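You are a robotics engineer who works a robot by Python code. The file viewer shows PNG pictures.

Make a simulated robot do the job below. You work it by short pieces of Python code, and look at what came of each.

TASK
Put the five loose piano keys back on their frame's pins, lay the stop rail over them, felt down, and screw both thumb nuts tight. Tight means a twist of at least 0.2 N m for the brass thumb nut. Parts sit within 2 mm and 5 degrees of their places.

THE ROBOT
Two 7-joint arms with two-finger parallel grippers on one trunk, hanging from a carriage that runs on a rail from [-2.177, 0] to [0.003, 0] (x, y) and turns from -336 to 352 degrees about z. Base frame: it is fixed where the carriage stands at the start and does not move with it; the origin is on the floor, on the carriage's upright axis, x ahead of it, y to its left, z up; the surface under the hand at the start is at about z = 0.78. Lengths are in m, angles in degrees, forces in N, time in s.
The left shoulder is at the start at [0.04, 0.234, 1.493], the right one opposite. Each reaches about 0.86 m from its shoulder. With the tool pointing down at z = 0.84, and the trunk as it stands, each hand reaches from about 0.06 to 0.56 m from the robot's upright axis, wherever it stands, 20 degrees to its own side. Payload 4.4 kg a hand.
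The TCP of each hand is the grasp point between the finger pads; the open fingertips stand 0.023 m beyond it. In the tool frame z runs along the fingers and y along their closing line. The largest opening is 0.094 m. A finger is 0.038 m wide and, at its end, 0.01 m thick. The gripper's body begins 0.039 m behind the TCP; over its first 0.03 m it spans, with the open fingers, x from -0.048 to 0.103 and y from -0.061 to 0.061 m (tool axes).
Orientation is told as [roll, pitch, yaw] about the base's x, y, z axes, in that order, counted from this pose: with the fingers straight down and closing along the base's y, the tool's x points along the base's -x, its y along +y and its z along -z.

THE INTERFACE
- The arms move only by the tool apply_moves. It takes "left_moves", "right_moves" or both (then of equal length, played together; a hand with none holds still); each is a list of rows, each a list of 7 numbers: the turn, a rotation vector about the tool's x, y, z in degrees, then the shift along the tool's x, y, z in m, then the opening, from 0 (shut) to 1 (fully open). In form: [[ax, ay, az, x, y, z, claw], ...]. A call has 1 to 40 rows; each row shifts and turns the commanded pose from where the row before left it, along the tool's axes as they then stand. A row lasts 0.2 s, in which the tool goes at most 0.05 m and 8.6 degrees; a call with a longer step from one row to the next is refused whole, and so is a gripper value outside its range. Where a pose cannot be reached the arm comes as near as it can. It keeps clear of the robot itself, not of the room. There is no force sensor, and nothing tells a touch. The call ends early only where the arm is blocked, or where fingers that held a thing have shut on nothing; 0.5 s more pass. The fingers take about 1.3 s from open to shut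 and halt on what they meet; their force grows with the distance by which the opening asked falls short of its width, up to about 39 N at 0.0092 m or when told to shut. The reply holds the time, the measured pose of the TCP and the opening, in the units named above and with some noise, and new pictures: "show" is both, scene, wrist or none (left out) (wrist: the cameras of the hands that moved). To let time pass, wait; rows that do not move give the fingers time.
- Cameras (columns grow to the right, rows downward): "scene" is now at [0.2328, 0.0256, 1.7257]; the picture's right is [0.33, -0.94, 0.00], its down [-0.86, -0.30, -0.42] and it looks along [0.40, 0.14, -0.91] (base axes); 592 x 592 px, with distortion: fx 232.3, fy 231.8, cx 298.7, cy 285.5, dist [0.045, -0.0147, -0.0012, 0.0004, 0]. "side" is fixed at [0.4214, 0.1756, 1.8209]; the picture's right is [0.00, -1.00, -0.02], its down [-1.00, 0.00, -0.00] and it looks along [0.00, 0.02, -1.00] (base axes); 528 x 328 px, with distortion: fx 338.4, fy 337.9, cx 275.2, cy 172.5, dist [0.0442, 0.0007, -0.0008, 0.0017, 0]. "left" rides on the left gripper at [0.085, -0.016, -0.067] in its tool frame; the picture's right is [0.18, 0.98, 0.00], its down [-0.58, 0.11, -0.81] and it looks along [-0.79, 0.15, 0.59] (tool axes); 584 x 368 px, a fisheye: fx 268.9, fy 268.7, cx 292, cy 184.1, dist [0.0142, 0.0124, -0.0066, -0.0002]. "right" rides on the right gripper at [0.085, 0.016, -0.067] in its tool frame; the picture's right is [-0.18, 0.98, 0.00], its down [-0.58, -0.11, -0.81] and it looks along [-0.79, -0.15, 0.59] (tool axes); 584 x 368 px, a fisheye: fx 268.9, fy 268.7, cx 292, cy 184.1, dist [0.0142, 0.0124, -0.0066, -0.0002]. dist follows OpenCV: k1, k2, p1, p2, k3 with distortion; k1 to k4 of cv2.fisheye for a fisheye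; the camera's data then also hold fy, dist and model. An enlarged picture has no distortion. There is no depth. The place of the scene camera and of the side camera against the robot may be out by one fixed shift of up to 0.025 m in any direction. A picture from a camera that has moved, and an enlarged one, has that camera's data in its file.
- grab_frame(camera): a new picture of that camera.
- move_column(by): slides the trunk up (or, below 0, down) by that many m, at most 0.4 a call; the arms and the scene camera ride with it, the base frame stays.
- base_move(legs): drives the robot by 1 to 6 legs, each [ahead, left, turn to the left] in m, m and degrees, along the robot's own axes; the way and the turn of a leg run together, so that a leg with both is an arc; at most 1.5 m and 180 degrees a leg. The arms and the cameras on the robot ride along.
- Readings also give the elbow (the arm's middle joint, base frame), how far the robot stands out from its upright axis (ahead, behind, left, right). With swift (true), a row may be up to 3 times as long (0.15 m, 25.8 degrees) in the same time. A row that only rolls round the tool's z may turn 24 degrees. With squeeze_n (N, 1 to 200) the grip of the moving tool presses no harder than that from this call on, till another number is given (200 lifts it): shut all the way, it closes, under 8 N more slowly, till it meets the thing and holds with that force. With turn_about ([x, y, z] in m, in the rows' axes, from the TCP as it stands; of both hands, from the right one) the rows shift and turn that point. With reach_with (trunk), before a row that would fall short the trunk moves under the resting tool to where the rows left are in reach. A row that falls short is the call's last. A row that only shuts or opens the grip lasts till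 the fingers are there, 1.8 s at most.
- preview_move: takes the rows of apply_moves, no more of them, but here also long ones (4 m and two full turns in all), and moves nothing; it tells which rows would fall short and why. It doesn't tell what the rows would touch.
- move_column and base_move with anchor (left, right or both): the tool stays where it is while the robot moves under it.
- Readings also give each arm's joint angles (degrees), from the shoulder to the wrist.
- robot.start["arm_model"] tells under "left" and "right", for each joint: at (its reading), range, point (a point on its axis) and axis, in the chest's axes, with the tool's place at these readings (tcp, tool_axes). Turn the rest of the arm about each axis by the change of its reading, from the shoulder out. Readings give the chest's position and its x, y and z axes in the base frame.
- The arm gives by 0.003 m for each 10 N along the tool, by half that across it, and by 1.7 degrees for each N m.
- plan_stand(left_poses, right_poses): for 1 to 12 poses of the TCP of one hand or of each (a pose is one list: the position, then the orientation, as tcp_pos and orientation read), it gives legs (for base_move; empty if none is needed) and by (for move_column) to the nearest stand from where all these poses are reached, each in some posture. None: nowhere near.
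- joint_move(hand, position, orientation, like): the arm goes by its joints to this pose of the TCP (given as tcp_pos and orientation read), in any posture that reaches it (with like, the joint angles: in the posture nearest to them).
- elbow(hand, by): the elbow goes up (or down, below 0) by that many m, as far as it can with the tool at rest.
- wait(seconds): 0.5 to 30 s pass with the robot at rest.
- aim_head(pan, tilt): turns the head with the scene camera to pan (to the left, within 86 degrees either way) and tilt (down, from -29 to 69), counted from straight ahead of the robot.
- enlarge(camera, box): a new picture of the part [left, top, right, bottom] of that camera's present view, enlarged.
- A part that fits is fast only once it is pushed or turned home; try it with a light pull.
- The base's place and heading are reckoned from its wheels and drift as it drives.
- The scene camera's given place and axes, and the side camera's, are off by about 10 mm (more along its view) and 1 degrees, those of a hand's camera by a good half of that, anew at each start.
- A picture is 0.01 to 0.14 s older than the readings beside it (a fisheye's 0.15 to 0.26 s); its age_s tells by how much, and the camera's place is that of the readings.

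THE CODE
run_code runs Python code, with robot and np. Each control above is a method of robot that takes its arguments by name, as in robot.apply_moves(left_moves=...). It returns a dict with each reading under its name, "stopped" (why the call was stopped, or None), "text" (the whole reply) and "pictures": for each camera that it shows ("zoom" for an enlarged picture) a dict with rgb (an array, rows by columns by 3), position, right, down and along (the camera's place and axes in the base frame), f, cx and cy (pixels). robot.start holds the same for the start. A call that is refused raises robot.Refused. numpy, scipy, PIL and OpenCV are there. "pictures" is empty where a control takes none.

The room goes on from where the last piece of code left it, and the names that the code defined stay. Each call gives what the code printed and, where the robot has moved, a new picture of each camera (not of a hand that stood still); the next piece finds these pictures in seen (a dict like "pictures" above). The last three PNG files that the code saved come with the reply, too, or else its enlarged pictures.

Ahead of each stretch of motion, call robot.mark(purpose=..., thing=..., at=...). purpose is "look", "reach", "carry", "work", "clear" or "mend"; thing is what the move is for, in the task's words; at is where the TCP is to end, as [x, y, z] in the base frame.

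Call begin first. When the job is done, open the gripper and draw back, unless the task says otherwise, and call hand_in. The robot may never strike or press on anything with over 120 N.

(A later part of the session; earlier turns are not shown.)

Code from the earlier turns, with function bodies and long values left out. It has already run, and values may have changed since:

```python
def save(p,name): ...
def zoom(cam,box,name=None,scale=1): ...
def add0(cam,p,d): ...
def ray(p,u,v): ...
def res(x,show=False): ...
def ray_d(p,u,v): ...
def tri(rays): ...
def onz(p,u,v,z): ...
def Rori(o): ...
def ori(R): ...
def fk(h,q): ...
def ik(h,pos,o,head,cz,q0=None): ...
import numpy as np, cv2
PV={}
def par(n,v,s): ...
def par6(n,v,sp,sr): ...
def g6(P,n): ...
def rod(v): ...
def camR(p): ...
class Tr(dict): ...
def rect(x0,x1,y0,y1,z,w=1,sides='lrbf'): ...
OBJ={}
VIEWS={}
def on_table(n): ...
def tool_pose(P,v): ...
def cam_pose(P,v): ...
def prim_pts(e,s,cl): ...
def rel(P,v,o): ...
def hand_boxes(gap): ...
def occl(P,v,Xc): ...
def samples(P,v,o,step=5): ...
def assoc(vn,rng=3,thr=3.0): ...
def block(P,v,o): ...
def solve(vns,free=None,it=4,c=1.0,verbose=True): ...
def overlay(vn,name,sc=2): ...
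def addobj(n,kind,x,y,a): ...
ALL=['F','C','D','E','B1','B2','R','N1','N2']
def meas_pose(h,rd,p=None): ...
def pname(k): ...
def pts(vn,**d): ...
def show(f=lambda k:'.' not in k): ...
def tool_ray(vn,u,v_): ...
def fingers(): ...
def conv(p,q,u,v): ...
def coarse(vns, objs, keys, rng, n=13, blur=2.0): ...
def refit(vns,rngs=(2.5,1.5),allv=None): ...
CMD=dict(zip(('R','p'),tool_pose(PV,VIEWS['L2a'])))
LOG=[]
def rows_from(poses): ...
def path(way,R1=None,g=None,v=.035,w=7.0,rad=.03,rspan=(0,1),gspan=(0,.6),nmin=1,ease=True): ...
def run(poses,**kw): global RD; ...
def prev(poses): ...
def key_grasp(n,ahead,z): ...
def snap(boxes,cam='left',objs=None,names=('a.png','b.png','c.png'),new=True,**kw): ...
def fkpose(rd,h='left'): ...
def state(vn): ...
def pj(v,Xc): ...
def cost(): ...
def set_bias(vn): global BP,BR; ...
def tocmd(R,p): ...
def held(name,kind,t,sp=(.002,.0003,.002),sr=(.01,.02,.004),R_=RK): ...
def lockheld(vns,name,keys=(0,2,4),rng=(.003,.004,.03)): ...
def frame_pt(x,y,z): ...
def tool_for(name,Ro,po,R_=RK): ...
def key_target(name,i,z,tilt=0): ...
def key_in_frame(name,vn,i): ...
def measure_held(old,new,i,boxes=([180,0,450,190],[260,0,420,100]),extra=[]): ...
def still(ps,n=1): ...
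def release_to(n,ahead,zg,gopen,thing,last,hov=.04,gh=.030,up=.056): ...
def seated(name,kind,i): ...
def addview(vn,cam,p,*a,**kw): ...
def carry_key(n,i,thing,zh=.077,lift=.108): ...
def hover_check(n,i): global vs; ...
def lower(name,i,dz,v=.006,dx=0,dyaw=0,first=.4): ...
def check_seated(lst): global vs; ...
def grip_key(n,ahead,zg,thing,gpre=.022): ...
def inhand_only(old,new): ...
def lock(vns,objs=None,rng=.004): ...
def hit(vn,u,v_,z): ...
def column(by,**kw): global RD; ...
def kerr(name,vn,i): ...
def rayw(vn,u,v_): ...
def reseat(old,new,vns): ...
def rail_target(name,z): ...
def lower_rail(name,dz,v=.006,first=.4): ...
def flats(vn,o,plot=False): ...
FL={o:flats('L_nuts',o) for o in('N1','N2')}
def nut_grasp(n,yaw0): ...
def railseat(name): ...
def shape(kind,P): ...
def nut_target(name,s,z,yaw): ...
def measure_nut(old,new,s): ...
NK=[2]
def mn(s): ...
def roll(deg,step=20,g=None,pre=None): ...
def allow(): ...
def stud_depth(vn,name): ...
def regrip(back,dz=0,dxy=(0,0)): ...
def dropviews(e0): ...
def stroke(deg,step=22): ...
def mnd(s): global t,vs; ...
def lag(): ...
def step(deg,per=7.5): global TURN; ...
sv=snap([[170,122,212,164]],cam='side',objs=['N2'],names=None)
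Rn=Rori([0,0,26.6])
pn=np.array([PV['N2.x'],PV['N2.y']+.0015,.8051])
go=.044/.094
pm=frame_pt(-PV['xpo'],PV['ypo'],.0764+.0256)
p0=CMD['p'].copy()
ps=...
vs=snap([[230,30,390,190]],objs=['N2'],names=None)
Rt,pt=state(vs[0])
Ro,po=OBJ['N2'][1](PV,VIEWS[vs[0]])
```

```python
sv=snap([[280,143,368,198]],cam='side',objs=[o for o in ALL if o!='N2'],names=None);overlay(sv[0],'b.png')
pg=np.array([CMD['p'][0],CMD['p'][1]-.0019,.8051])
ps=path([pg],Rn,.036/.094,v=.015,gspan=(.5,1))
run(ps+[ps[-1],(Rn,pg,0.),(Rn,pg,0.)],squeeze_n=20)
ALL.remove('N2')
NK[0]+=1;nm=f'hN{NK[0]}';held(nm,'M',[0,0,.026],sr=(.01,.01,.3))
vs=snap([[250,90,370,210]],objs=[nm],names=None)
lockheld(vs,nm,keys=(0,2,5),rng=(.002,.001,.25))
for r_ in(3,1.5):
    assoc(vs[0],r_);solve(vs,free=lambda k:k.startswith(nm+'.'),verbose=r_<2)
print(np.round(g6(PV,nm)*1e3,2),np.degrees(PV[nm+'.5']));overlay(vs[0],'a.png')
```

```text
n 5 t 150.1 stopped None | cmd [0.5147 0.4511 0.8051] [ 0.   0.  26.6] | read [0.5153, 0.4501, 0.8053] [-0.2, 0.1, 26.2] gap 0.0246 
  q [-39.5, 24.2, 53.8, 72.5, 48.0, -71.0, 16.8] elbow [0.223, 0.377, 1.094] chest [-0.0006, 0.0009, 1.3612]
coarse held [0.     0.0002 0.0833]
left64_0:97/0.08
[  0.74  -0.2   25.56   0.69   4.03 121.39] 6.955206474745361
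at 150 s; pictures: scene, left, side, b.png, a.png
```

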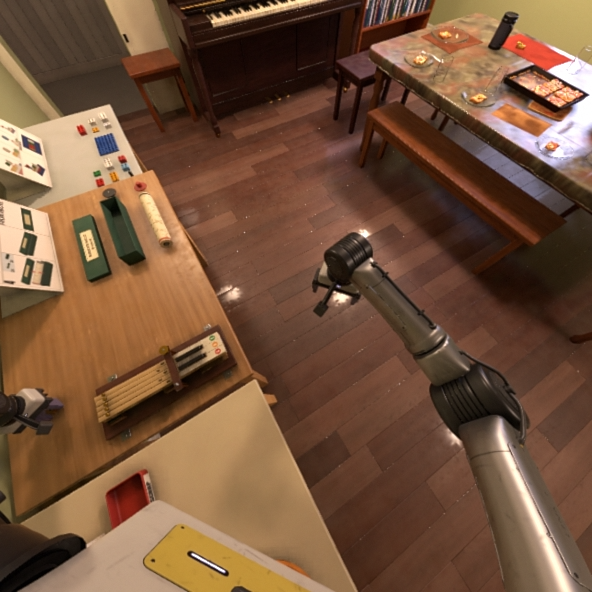

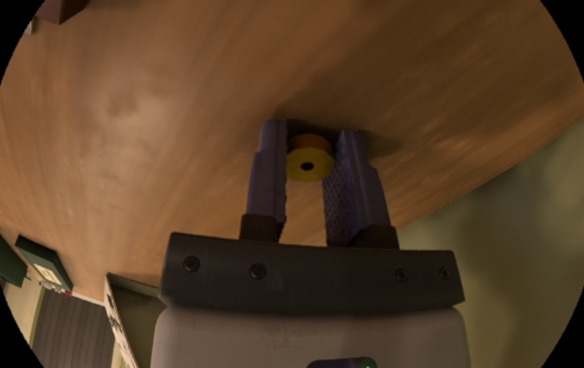

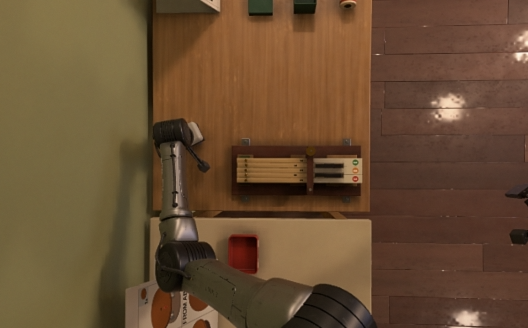

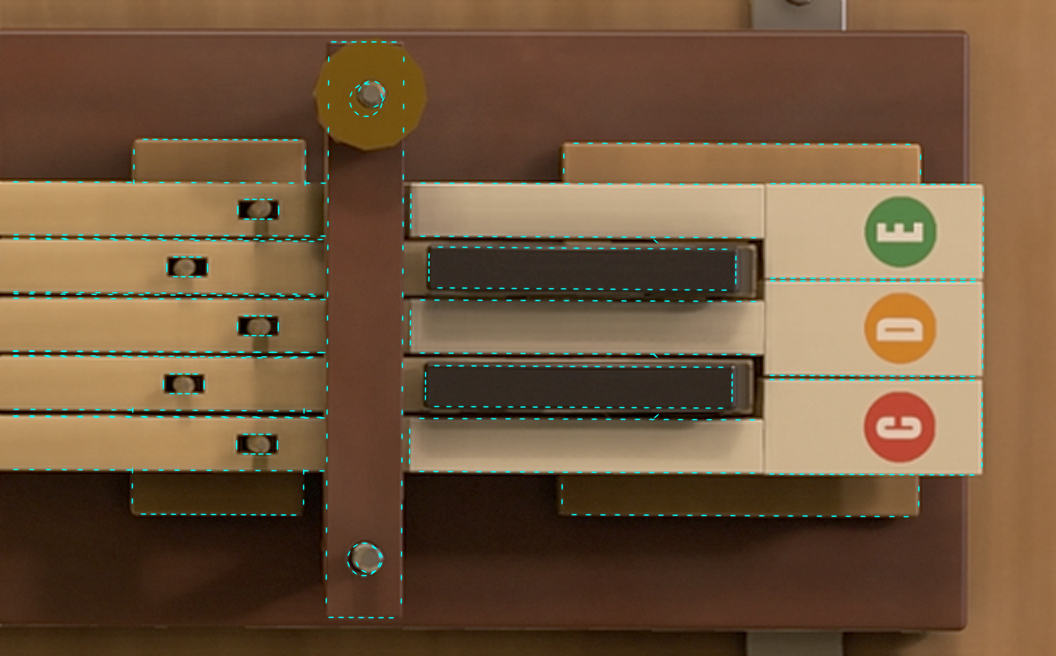

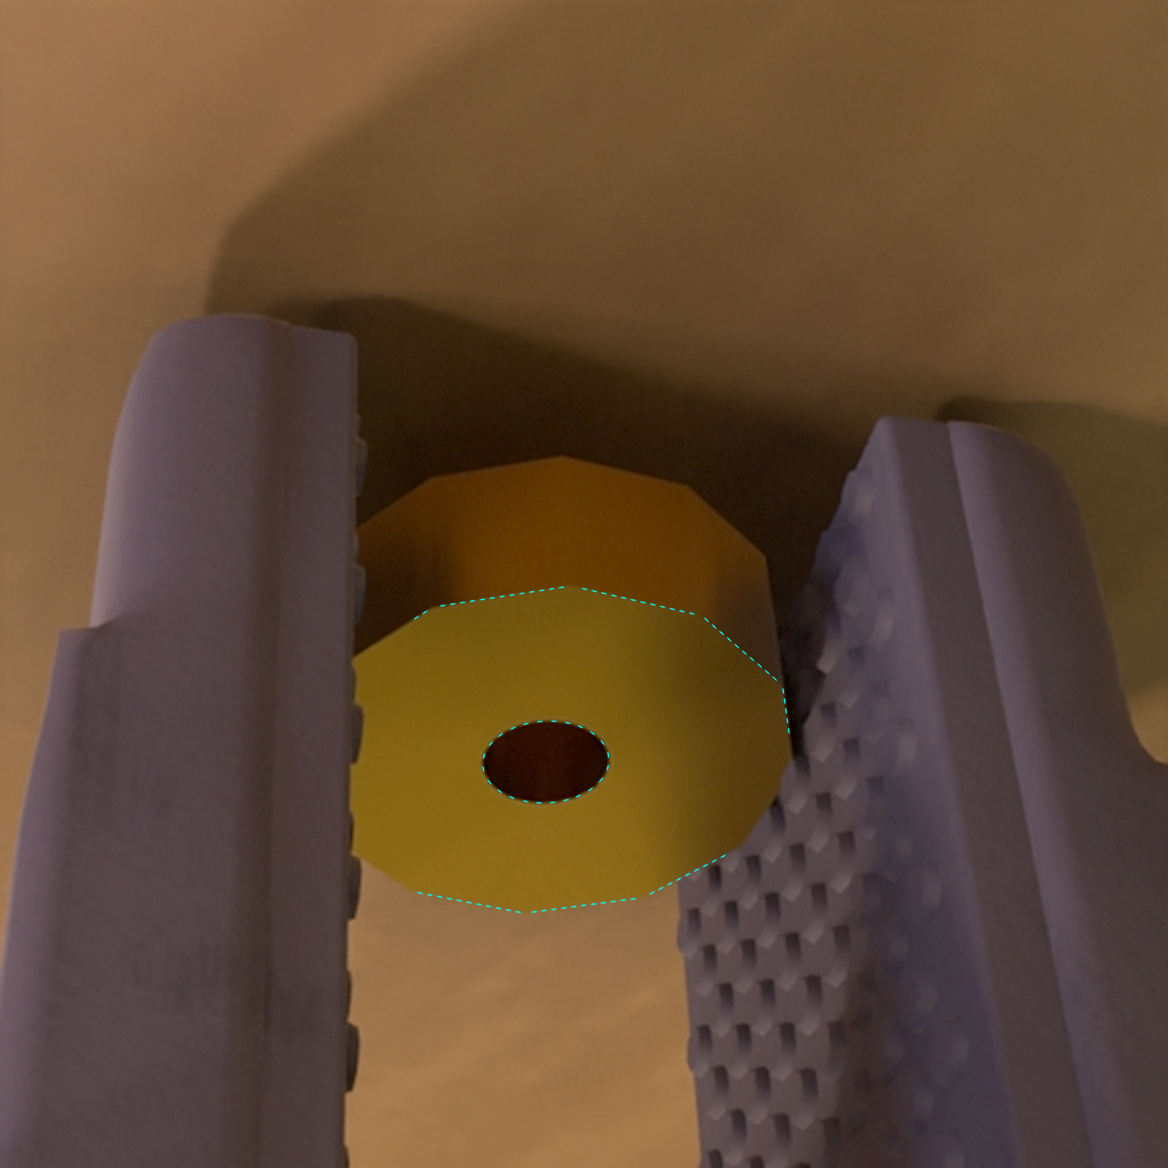

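```python
Rt,pt=nut_target(nm,-1,.096,112);pt=pt-np.array([.0003,-.0005,.0010])
p0=CMD['p'].copy()
ps=path([p0+[0,0,.085],pt+[0,0.01,.03],pt],Rt,0.,v=.035,w=8,rspan=(.1,.9))
print(len(ps),pt);prev(ps)
for q in ps: print(np.round(q[1],4),np.round(ori(q[0])[2],1))
q=[ps[len(ps)//2],ps[-1],(Rt,pt-[0,0,.018],0.)]
prev(roll(375,75,g=0.,pre=q))
```

```text
16 [0.3736 0.1002 0.9003]
every row is in reach
[0.5147 0.4511 0.8184] 26.6
[0.5147 0.4511 0.8449] 26.6
[0.5133 0.4477 0.8776] 32.5
[0.5028 0.4224 0.8935] 40.0
[0.4902 0.3919 0.8971] 47.5
[0.4776 0.3614 0.9007] 55.0
[0.465  0.3309 0.9043] 62.5
[0.4524 0.3004 0.9079] 70.1
[0.4397 0.2699 0.9115] 77.6
[0.4271 0.2394 0.9151] 85.1
[0.4145 0.2089 0.9187] 92.6
[0.4019 0.1784 0.9223] 100.1
[0.3893 0.1479 0.9259] 107.6
[0.377  0.1173 0.9262] 112.0
[0.3736 0.1037 0.9108] 112.0
[0.3736 0.1002 0.9003] 112.0
every row is in reach
at 150 s; pictures: scene, side
```

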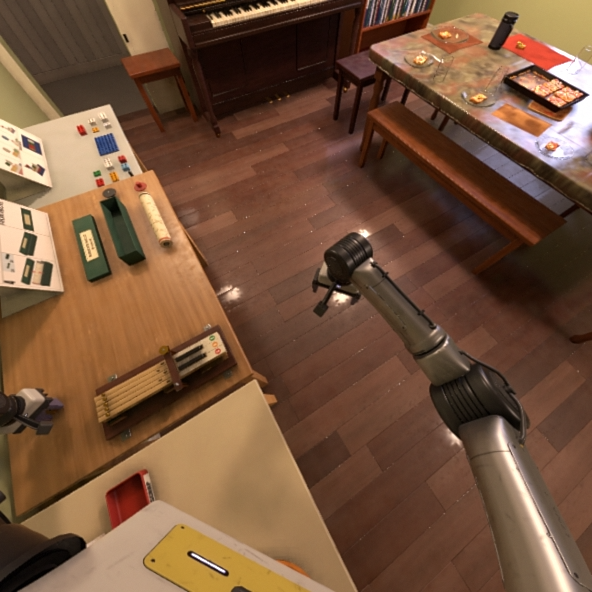

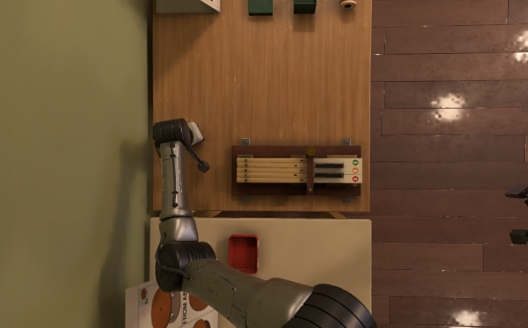

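```python
Rt,pt=nut_target(nm,-1,.096,120);pt=pt-np.array([.0003,-.0005,.0010])
robot.mark(purpose='carry',thing='second brass thumb nut',at=[float(pt[0]),float(pt[1]),0.8835])
ps=path([p0+[0,0,.085],pt+[0,0.01,.03],pt],Rt,0.,v=.035,w=8,rspan=(.08,.92))
run(still(ps,2));allow()
dropviews(46);vs,t=mn(-1);overlay(vs[1],'b.png')
```

```text
n 18 t 153.9 stopped None | cmd [0.3736 0.1001 0.9003] [  0.   0. 120.] | read [0.3731, 0.0988, 0.901] [0.2, -0.1, 119.8] gap 0.0246 
  q [-29.6, -10.5, 32.0, 132.5, 7.6, -102.1, 139.9] elbow [0.0673, 0.2091, 1.0263] chest [-0.0005, 0.001, 1.3619]
["left joints allow a turn about the tool's z of: [360.0, 0.0]"]
coarse held [-0.0002  0.0002  0.    ]
coarse [ 0.     -0.0005 -0.0015]
left65_0:206/0.20 left65_1:672/0.20 left65_2:216/0.18 left65_3:24/0.09 left65_4:551/0.21
tool est [0.3732 0.0987 0.9006] [  0.1    0.03 119.83] est-cmd mm [-0.39 -1.42  0.27] deg [-0.07  0.07 -0.17] ep [-0.1  -0.6  -1.46 -0.44 -2.19  0.41]
nut bottom from stud axis / above table mm [-0.59 -1.11 95.4 ] axis [-0.12  0.28] in hand [  0.94  -0.24  25.42   1.33   4.8  120.6 ]
at 154 s; pictures: scene, left, side, a.png, b.png
```

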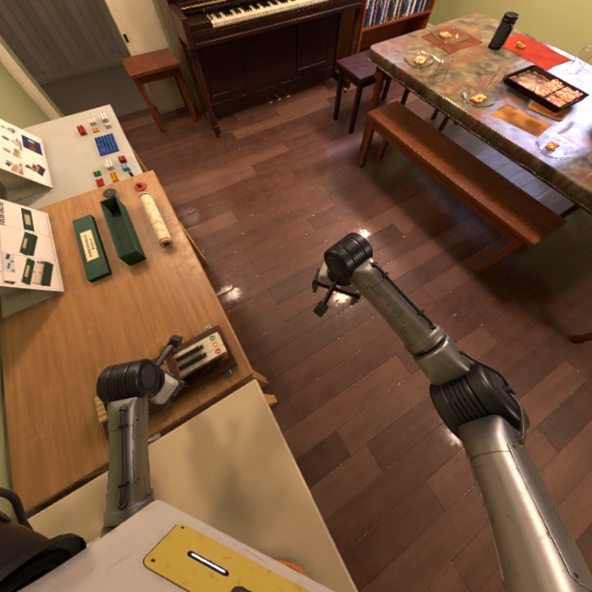

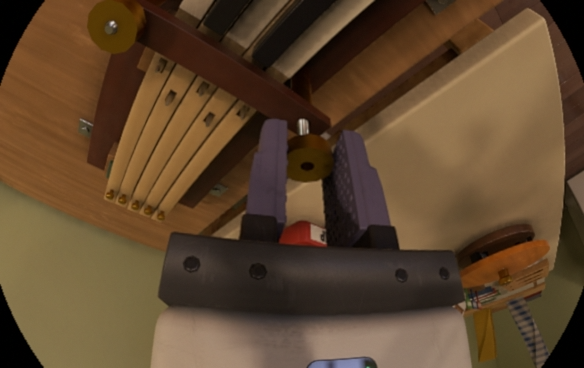

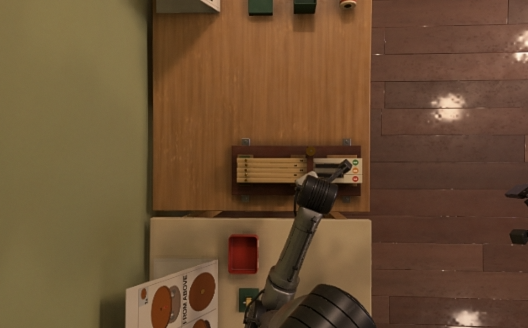

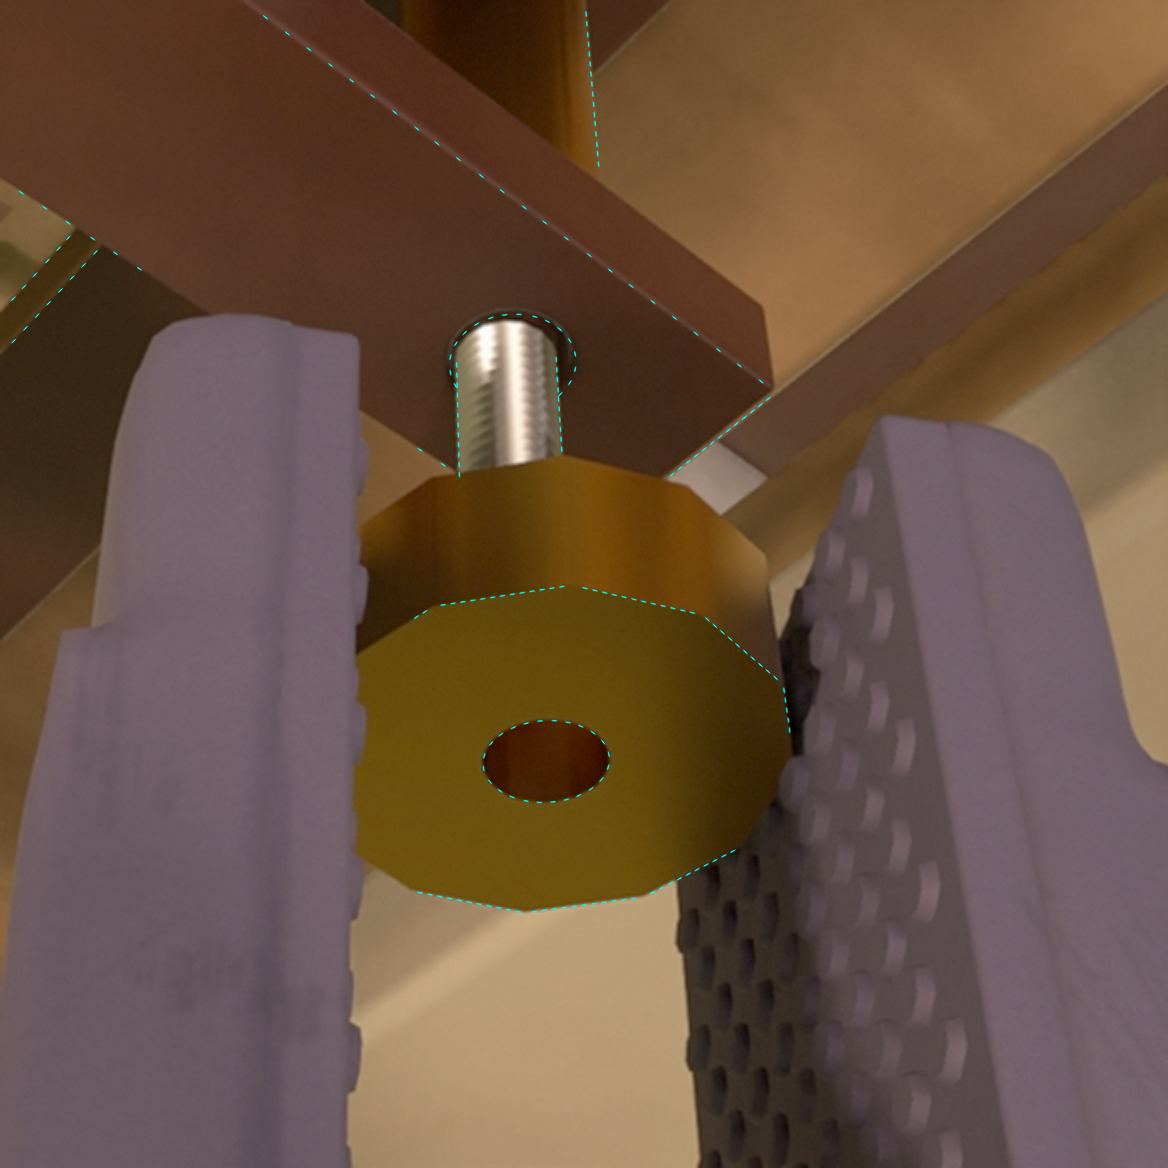

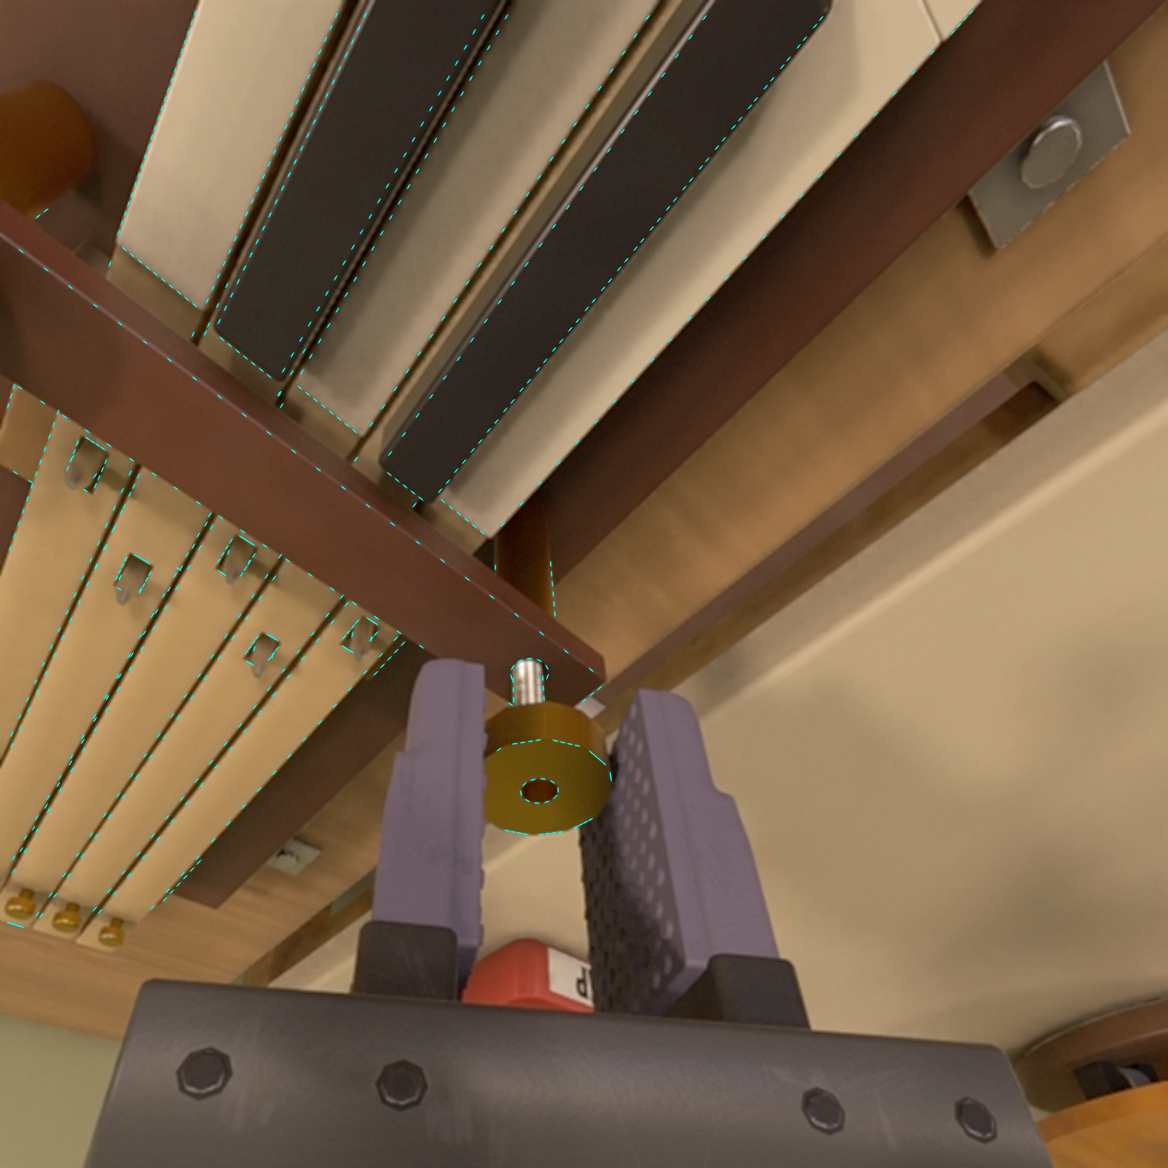

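```python
p=CMD['p']+[-t[0],-t[1],0];R=CMD['R']
ps=[(R,p+[0,0,-dz],0.) for dz in(.002,.004,.0057)]
run(still(ps,2));dropviews(46);vs,t=mn(-1)
```

```text
n 5 t 154.9 stopped None | cmd [0.3741 0.1012 0.8946] [  0.   0. 120.] | read [0.3742, 0.0993, 0.8955] [0.2, -0.2, 119.8] gap 0.0246 
  q [-29.5, -10.5, 32.1, 131.6, 7.6, -101.3, 139.7] elbow [0.0695, 0.2078, 1.0268] chest [-0.0006, 0.0009, 1.3619]
coarse held [-0.0002  0.0002  0.    ]
coarse [ 0.     -0.0005 -0.0005]
left66_0:203/0.20 left66_1:647/0.20 left66_2:211/0.14 left66_3:24/0.05 left66_4:551/0.22
tool est [0.3747 0.0998 0.8959] [  0.17   0.03 119.81] est-cmd mm [ 0.56 -1.43  1.31] deg [-0.11  0.13 -0.19] ep [-0.21 -0.39 -0.65 -1.54 -1.45 -0.06]
nut bottom from stud axis / above table mm [ 0.92 -0.03 90.74] axis [-0.06  0.31] in hand [  0.93  -0.24  25.43   1.39   4.62 119.99]
at 155 s; pictures: scene, left, side, a.png
```

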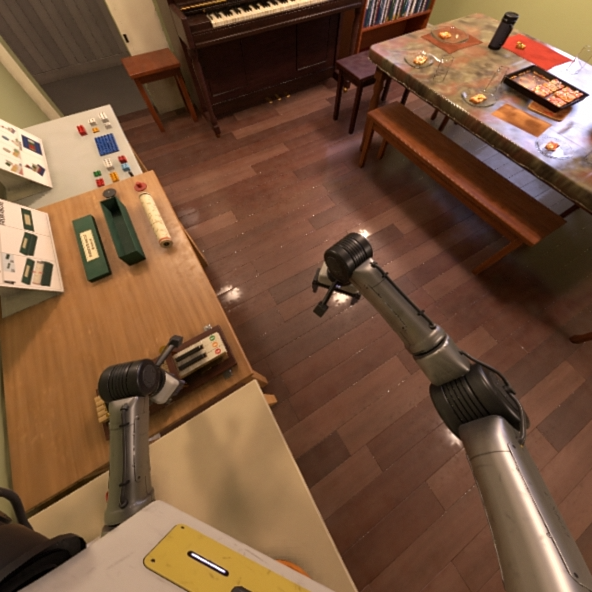

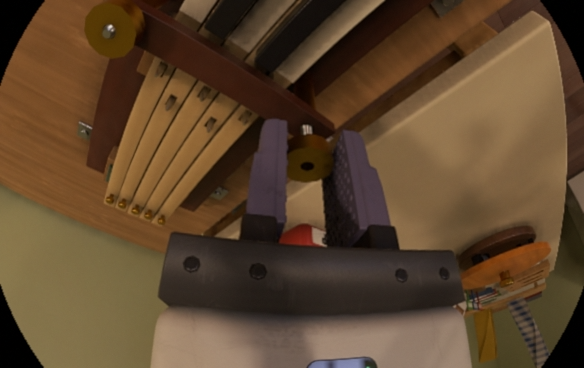

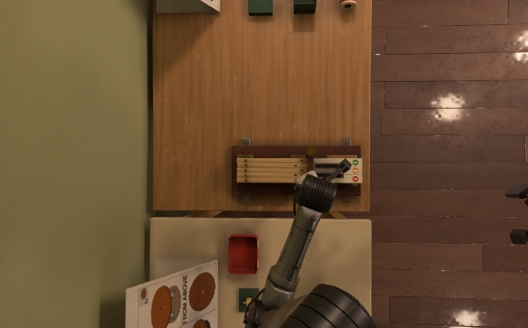

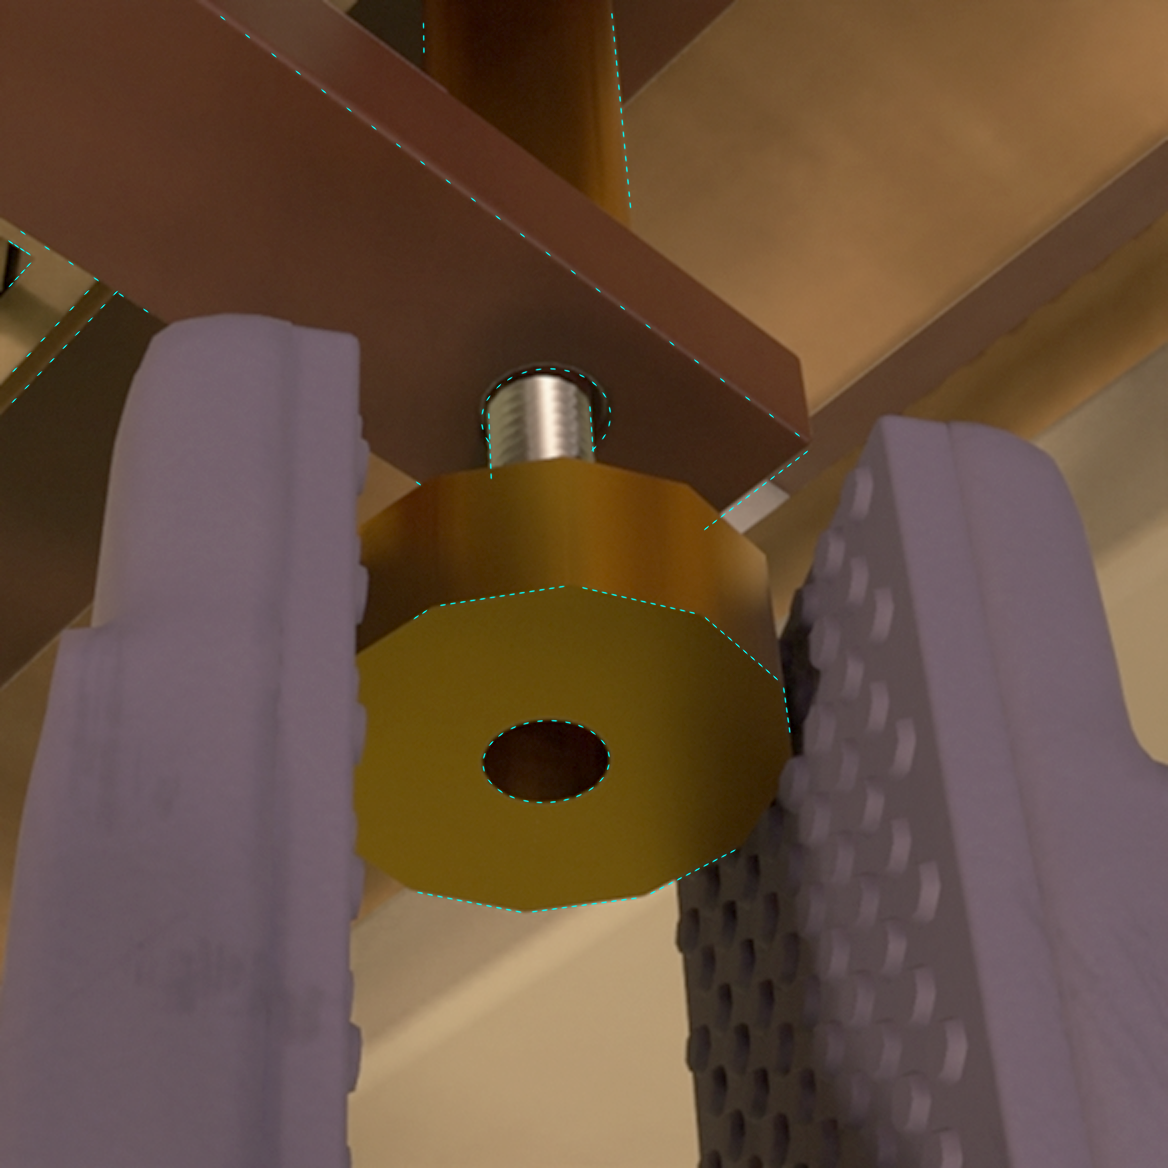

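```python
p=CMD['p']+[-.00075,0,0]
ps=[(R,p+[0,0,-dz],0.) for dz in(.001,.003)]
run(still(ps,2));dropviews(46);vs,t=mn(-1)
```

```text
n 4 t 155.8 stopped None | cmd [0.3734 0.1012 0.8916] [  0.   0. 120.] | read [0.3752, 0.0998, 0.8929] [0.2, -0.1, 119.8] gap 0.0246 
  q [-29.6, -10.7, 32.1, 131.2, 7.5, -100.7, 139.6] elbow [0.0666, 0.2084, 1.0249] chest [-0.0006, 0.0009, 1.3619]
coarse held [-0.0002  0.0002  0.    ]
coarse [0. 0. 0.]
left67_0:197/0.21 left67_1:638/0.19 left67_2:200/0.14 left67_3:24/0.03 left67_4:557/0.22
tool est [0.3741 0.1002 0.8929] [  0.14   0.04 119.8 ] est-cmd mm [ 0.67 -1.08  1.3 ] deg [-0.1  0.1 -0.2] ep [-0.24  0.08 -0.05 -0.17 -1.09 -0.62]
nut bottom from stud axis / above table mm [ 0.28  0.33 87.72] axis [-0.07  0.31] in hand [  0.92  -0.23  25.43   1.2    4.57 120.59]
at 156 s; pictures: scene, left, side, a.png
```

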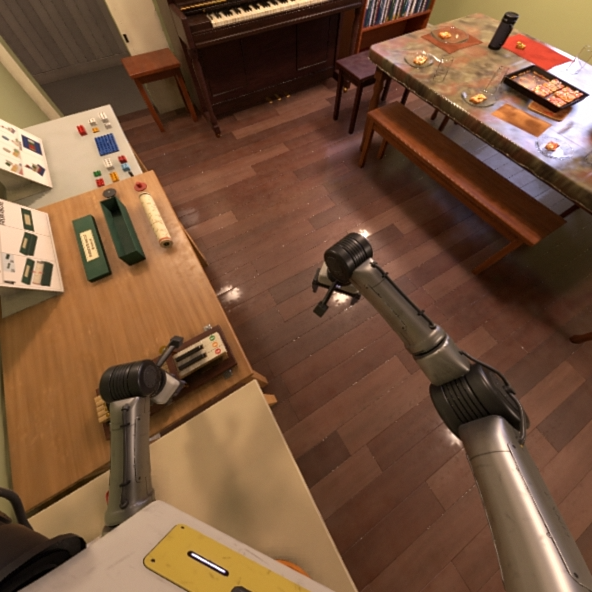

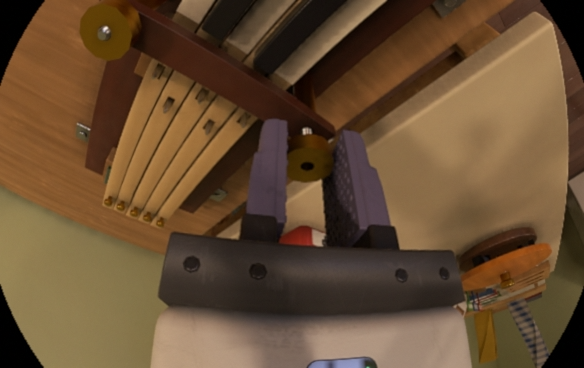

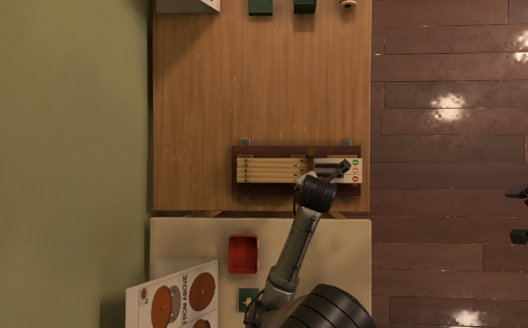

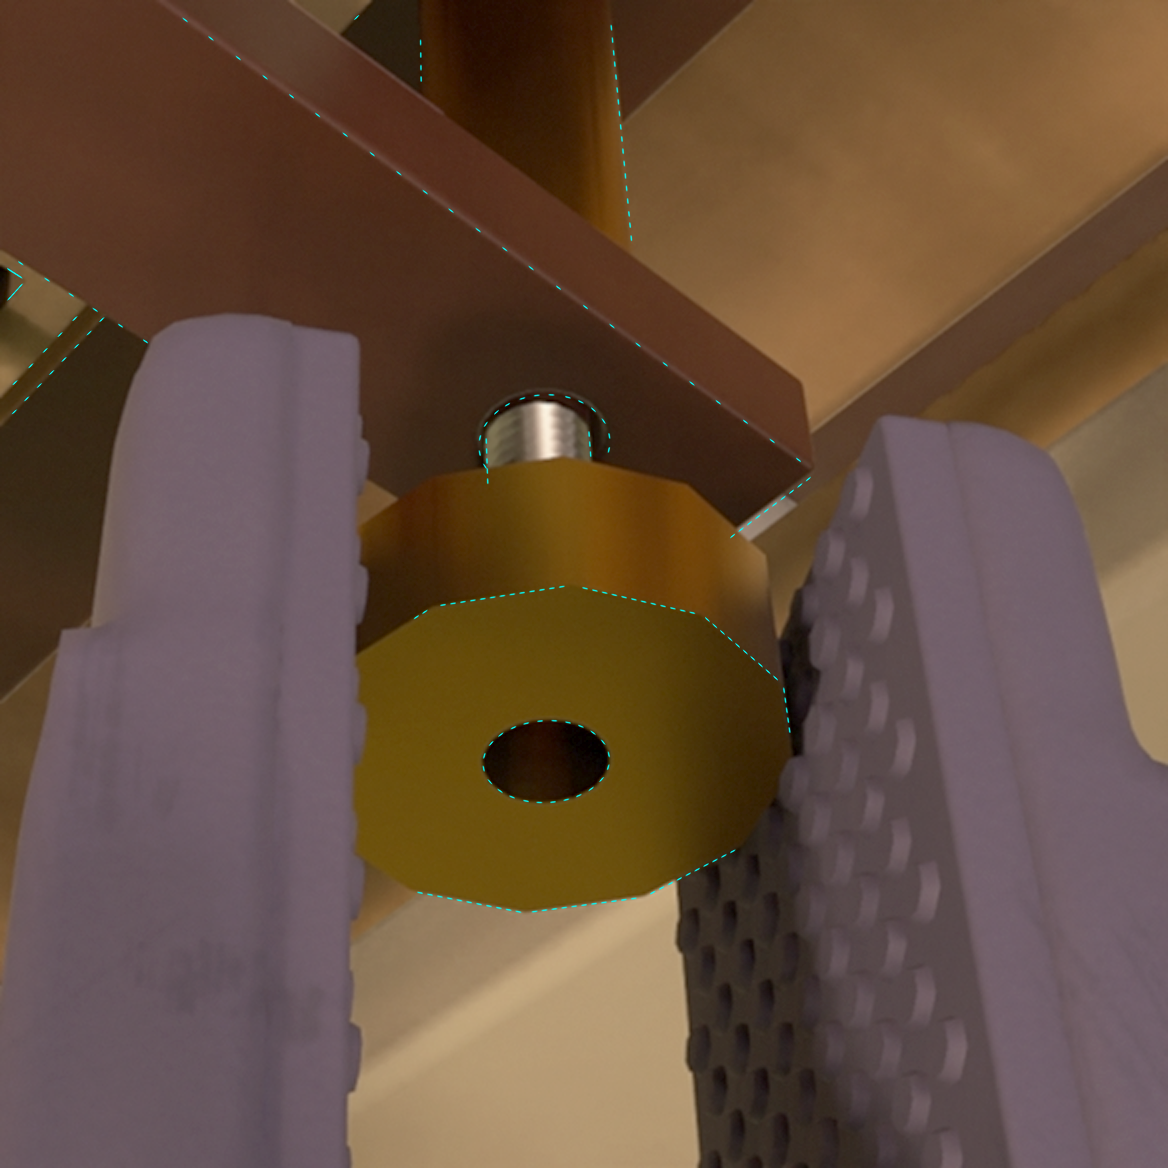

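```python
p=CMD['p']+[-.0001,-.0002,0]
ps=[(R,p+[0,0,-dz],0.) for dz in(.0025,.005,.007,.0084)]
run(still(ps,2));TURN=0;mnd(-1)
for i in range(NK[0]+1):
    if f'hN{i}.0' in PV: print(i,np.round(g6(PV,f'hN{i}')*1e3,2))
```

```text
n 6 t 157.1 stopped None | cmd [0.3733 0.101  0.8832] [  0.   0. 120.] | read [0.3722, 0.1006, 0.8871] [0.2, -0.1, 119.8] gap 0.0249 
  q [-29.6, -10.9, 32.0, 130.0, 7.3, -99.4, 139.4] elbow [0.065, 0.2055, 1.0285] chest [-0.0006, 0.0009, 1.3619]
coarse held [ 0.0003  0.0003 -0.0417]
coarse [ 0.001  -0.001  -0.0015]
left68_0:172/0.21 left68_1:600/0.20 left68_2:178/0.18 left68_3:24/0.03 left68_4:554/0.23
tool est [0.3739 0.0999 0.8859] [  0.17   0.08 119.81] est-cmd mm [ 0.63 -1.18  2.69] deg [-0.15  0.11 -0.19] ep [ 0.87 -0.9  -1.58 -1.9  -1.39 -0.14]
nut bottom from stud axis / above table mm [ 0.45 -0.43 80.56] axis [-0.25  0.27] in hand [ 1.46 -0.28 25.59  4.7   4.67 81.9 ]
TURN 0 stud depth (np.float64(1.94), np.float64(7.7)) slip deg 4.69
0 [ 1.13 -0.22 25.19  2.04 -0.73  5.88]
1 [ 0.64 -0.15 25.47 -4.72 -2.42 -4.6 ]
2 [ 0.66 -0.15 25.44 -4.55 -2.35 -3.82]
3 [ 0.64 -0.13 25.46 -5.34 -2.4  -4.52]
4 [ 0.66 -0.15 25.44 -4.86 -2.31 -4.85]
5 [ 0.86 -0.14 25.86 -4.19  0.44 -4.95]
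6 [ 0.69 -0.11 25.88 -6.29  3.12 -9.13]
7 [  0.77  -0.15  25.43  -1.87   4.64 -22.67]
8 [  0.26  -0.15  25.34  -1.96   2.69 -26.33]
9 [  0.14  -0.17  25.14  -1.05   4.9  -48.46]
10 [  0.17  -0.15  25.2   -1.68   6.02 139.96]
11 [ 0.98 -0.15 25.77 -1.31  2.12  3.64]
12 [  0.36  -0.17  25.6   -4.31   5.56 106.06]
13 [  0.46  -0.22  25.47  -0.19   8.18 113.09]
14 [ -0.43  -0.19  25.62  -1.    -1.58 124.21]
15 [ -0.43  -0.16  25.63  -1.57   0.01 123.53]
16 [ -0.4   -0.18  25.59  -1.58  -0.3  123.07]
17 [ -0.48  -0.15  25.66  -2.47  -1.15 122.98]
18 [-0.04 -0.31 25.15  1.88  5.82 97.81]
19 [-1.28 -0.21 25.57  1.41  1.26 11.54]
20 [-1.26 -0.21 25.62  1.42  1.19 -1.27]
21 [  0.74  -0.2   25.56   0.69   4.03 121.39]
22 [  0.94  -0.24  25.42   1.33   4.8  120.6 ]
23 [  0.93  -0.24  25.43   1.39   4.62 119.99]
24 [  0.92  -0.23  25.43   1.2    4.57 120.59]
25 [ 1.46 -0.28 25.59  4.7   4.67 81.9 ]
at 157 s; pictures: scene, left, side, a.png
```

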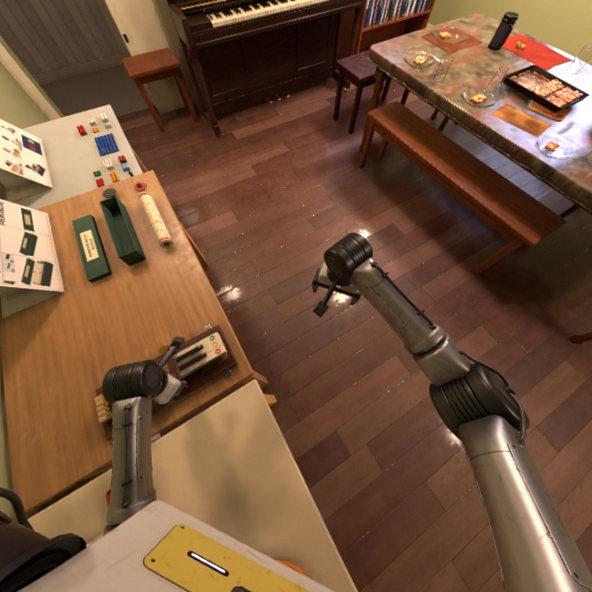

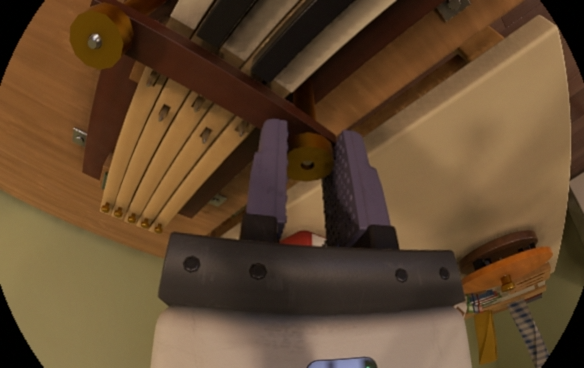

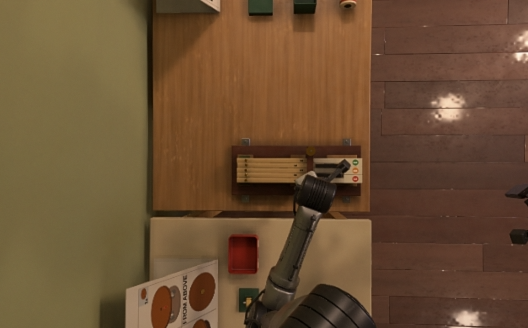

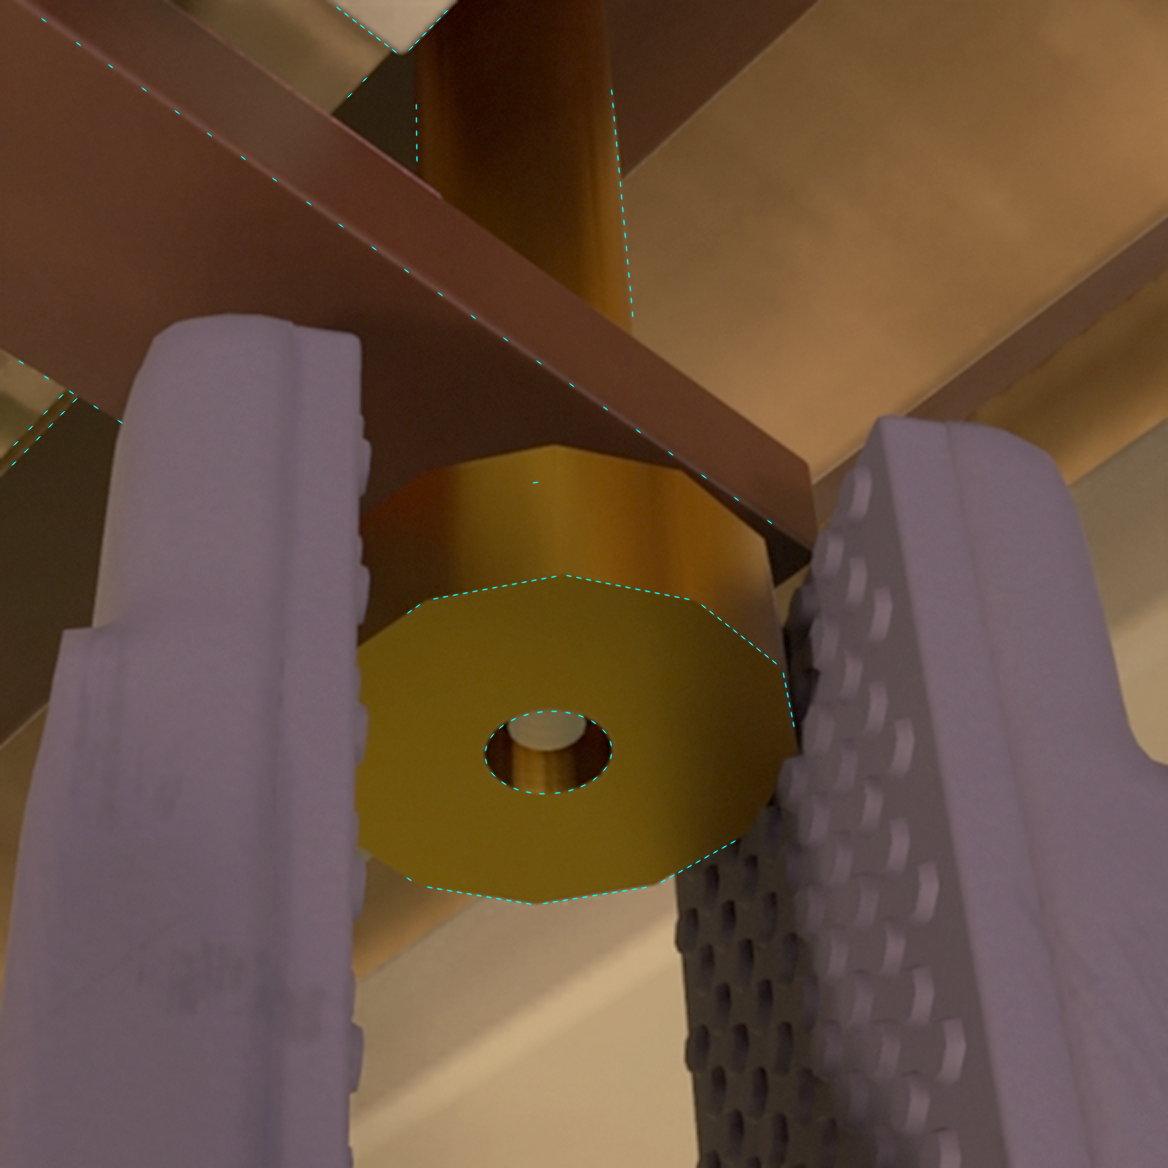

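```python
robot.mark(purpose='work',thing='second brass thumb nut',at=[0.3741,0.0997,0.881])
txt=robot.preview_move(left_moves=rows_from(roll(382,48,g=0.)))['text'];print(txt)
deg=382 if 'every row is in reach' in txt else 370
def stroke_about(deg,e,step=22):
    global TURN
    ps=roll(8,g=0.);ps=roll(deg-16,step,g=0.,pre=ps);ps=roll(8,g=0.,pre=ps)
    e=np.array([e,0,0.]);c=CMD['p']+CMD['R']@e
    run(still(ps,2),turn_about=[float(x) for x in e]);CMD['p']=c-CMD['R']@e;TURN+=deg
try:
    stroke_about(deg,.0015);allow();mnd(-1);lag()
except robot.Refused as ex: print('refused',ex)
```

```text
every row is in reach
n 21 t 161.6 stopped None | cmd [0.3733 0.101  0.8832] [ 0.  0. 98.] | read [0.3747, 0.0986, 0.8843] [-0.1, 0.1, 97.5] gap 0.0234 
  q [-6.1, 75.9, -60.6, 130.0, 26.5, -58.1, -143.3] elbow [0.4866, 0.3363, 1.2411] chest [-0.0009, -0.0006, 1.3612]
["left joints allow a turn about the tool's z of: [30.0, -360.0]"]
coarse held [-0.001  -0.0003 -0.1667]
coarse [ 0.      0.0005 -0.0015]
left69_0:174/0.19 left69_1:504/0.15 left69_2:148/0.11 left69_4:474/0.20
tool est [0.3742 0.0994 0.8841] [-0.28  0.27 97.75] est-cmd mm [ 0.33 -1.79  0.94] deg [-0.23 -0.31 -0.25] ep [-0.47 -0.16 -0.74 -2.14 -3.33  3.23]
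nut bottom from stud axis / above table mm [ 0.1  -0.05 79.08] axis [-0.17  0.28] in hand [   0.31   -0.16   25.32   -2.71    0.35 -130.62]
TURN 382 stud depth (np.float64(0.94), np.float64(8.5)) slip deg -7.48
yaw lag [-0.5, -0.51, -0.37] gap 0.0234
at 162 s; pictures: scene, left, side, a.png
```

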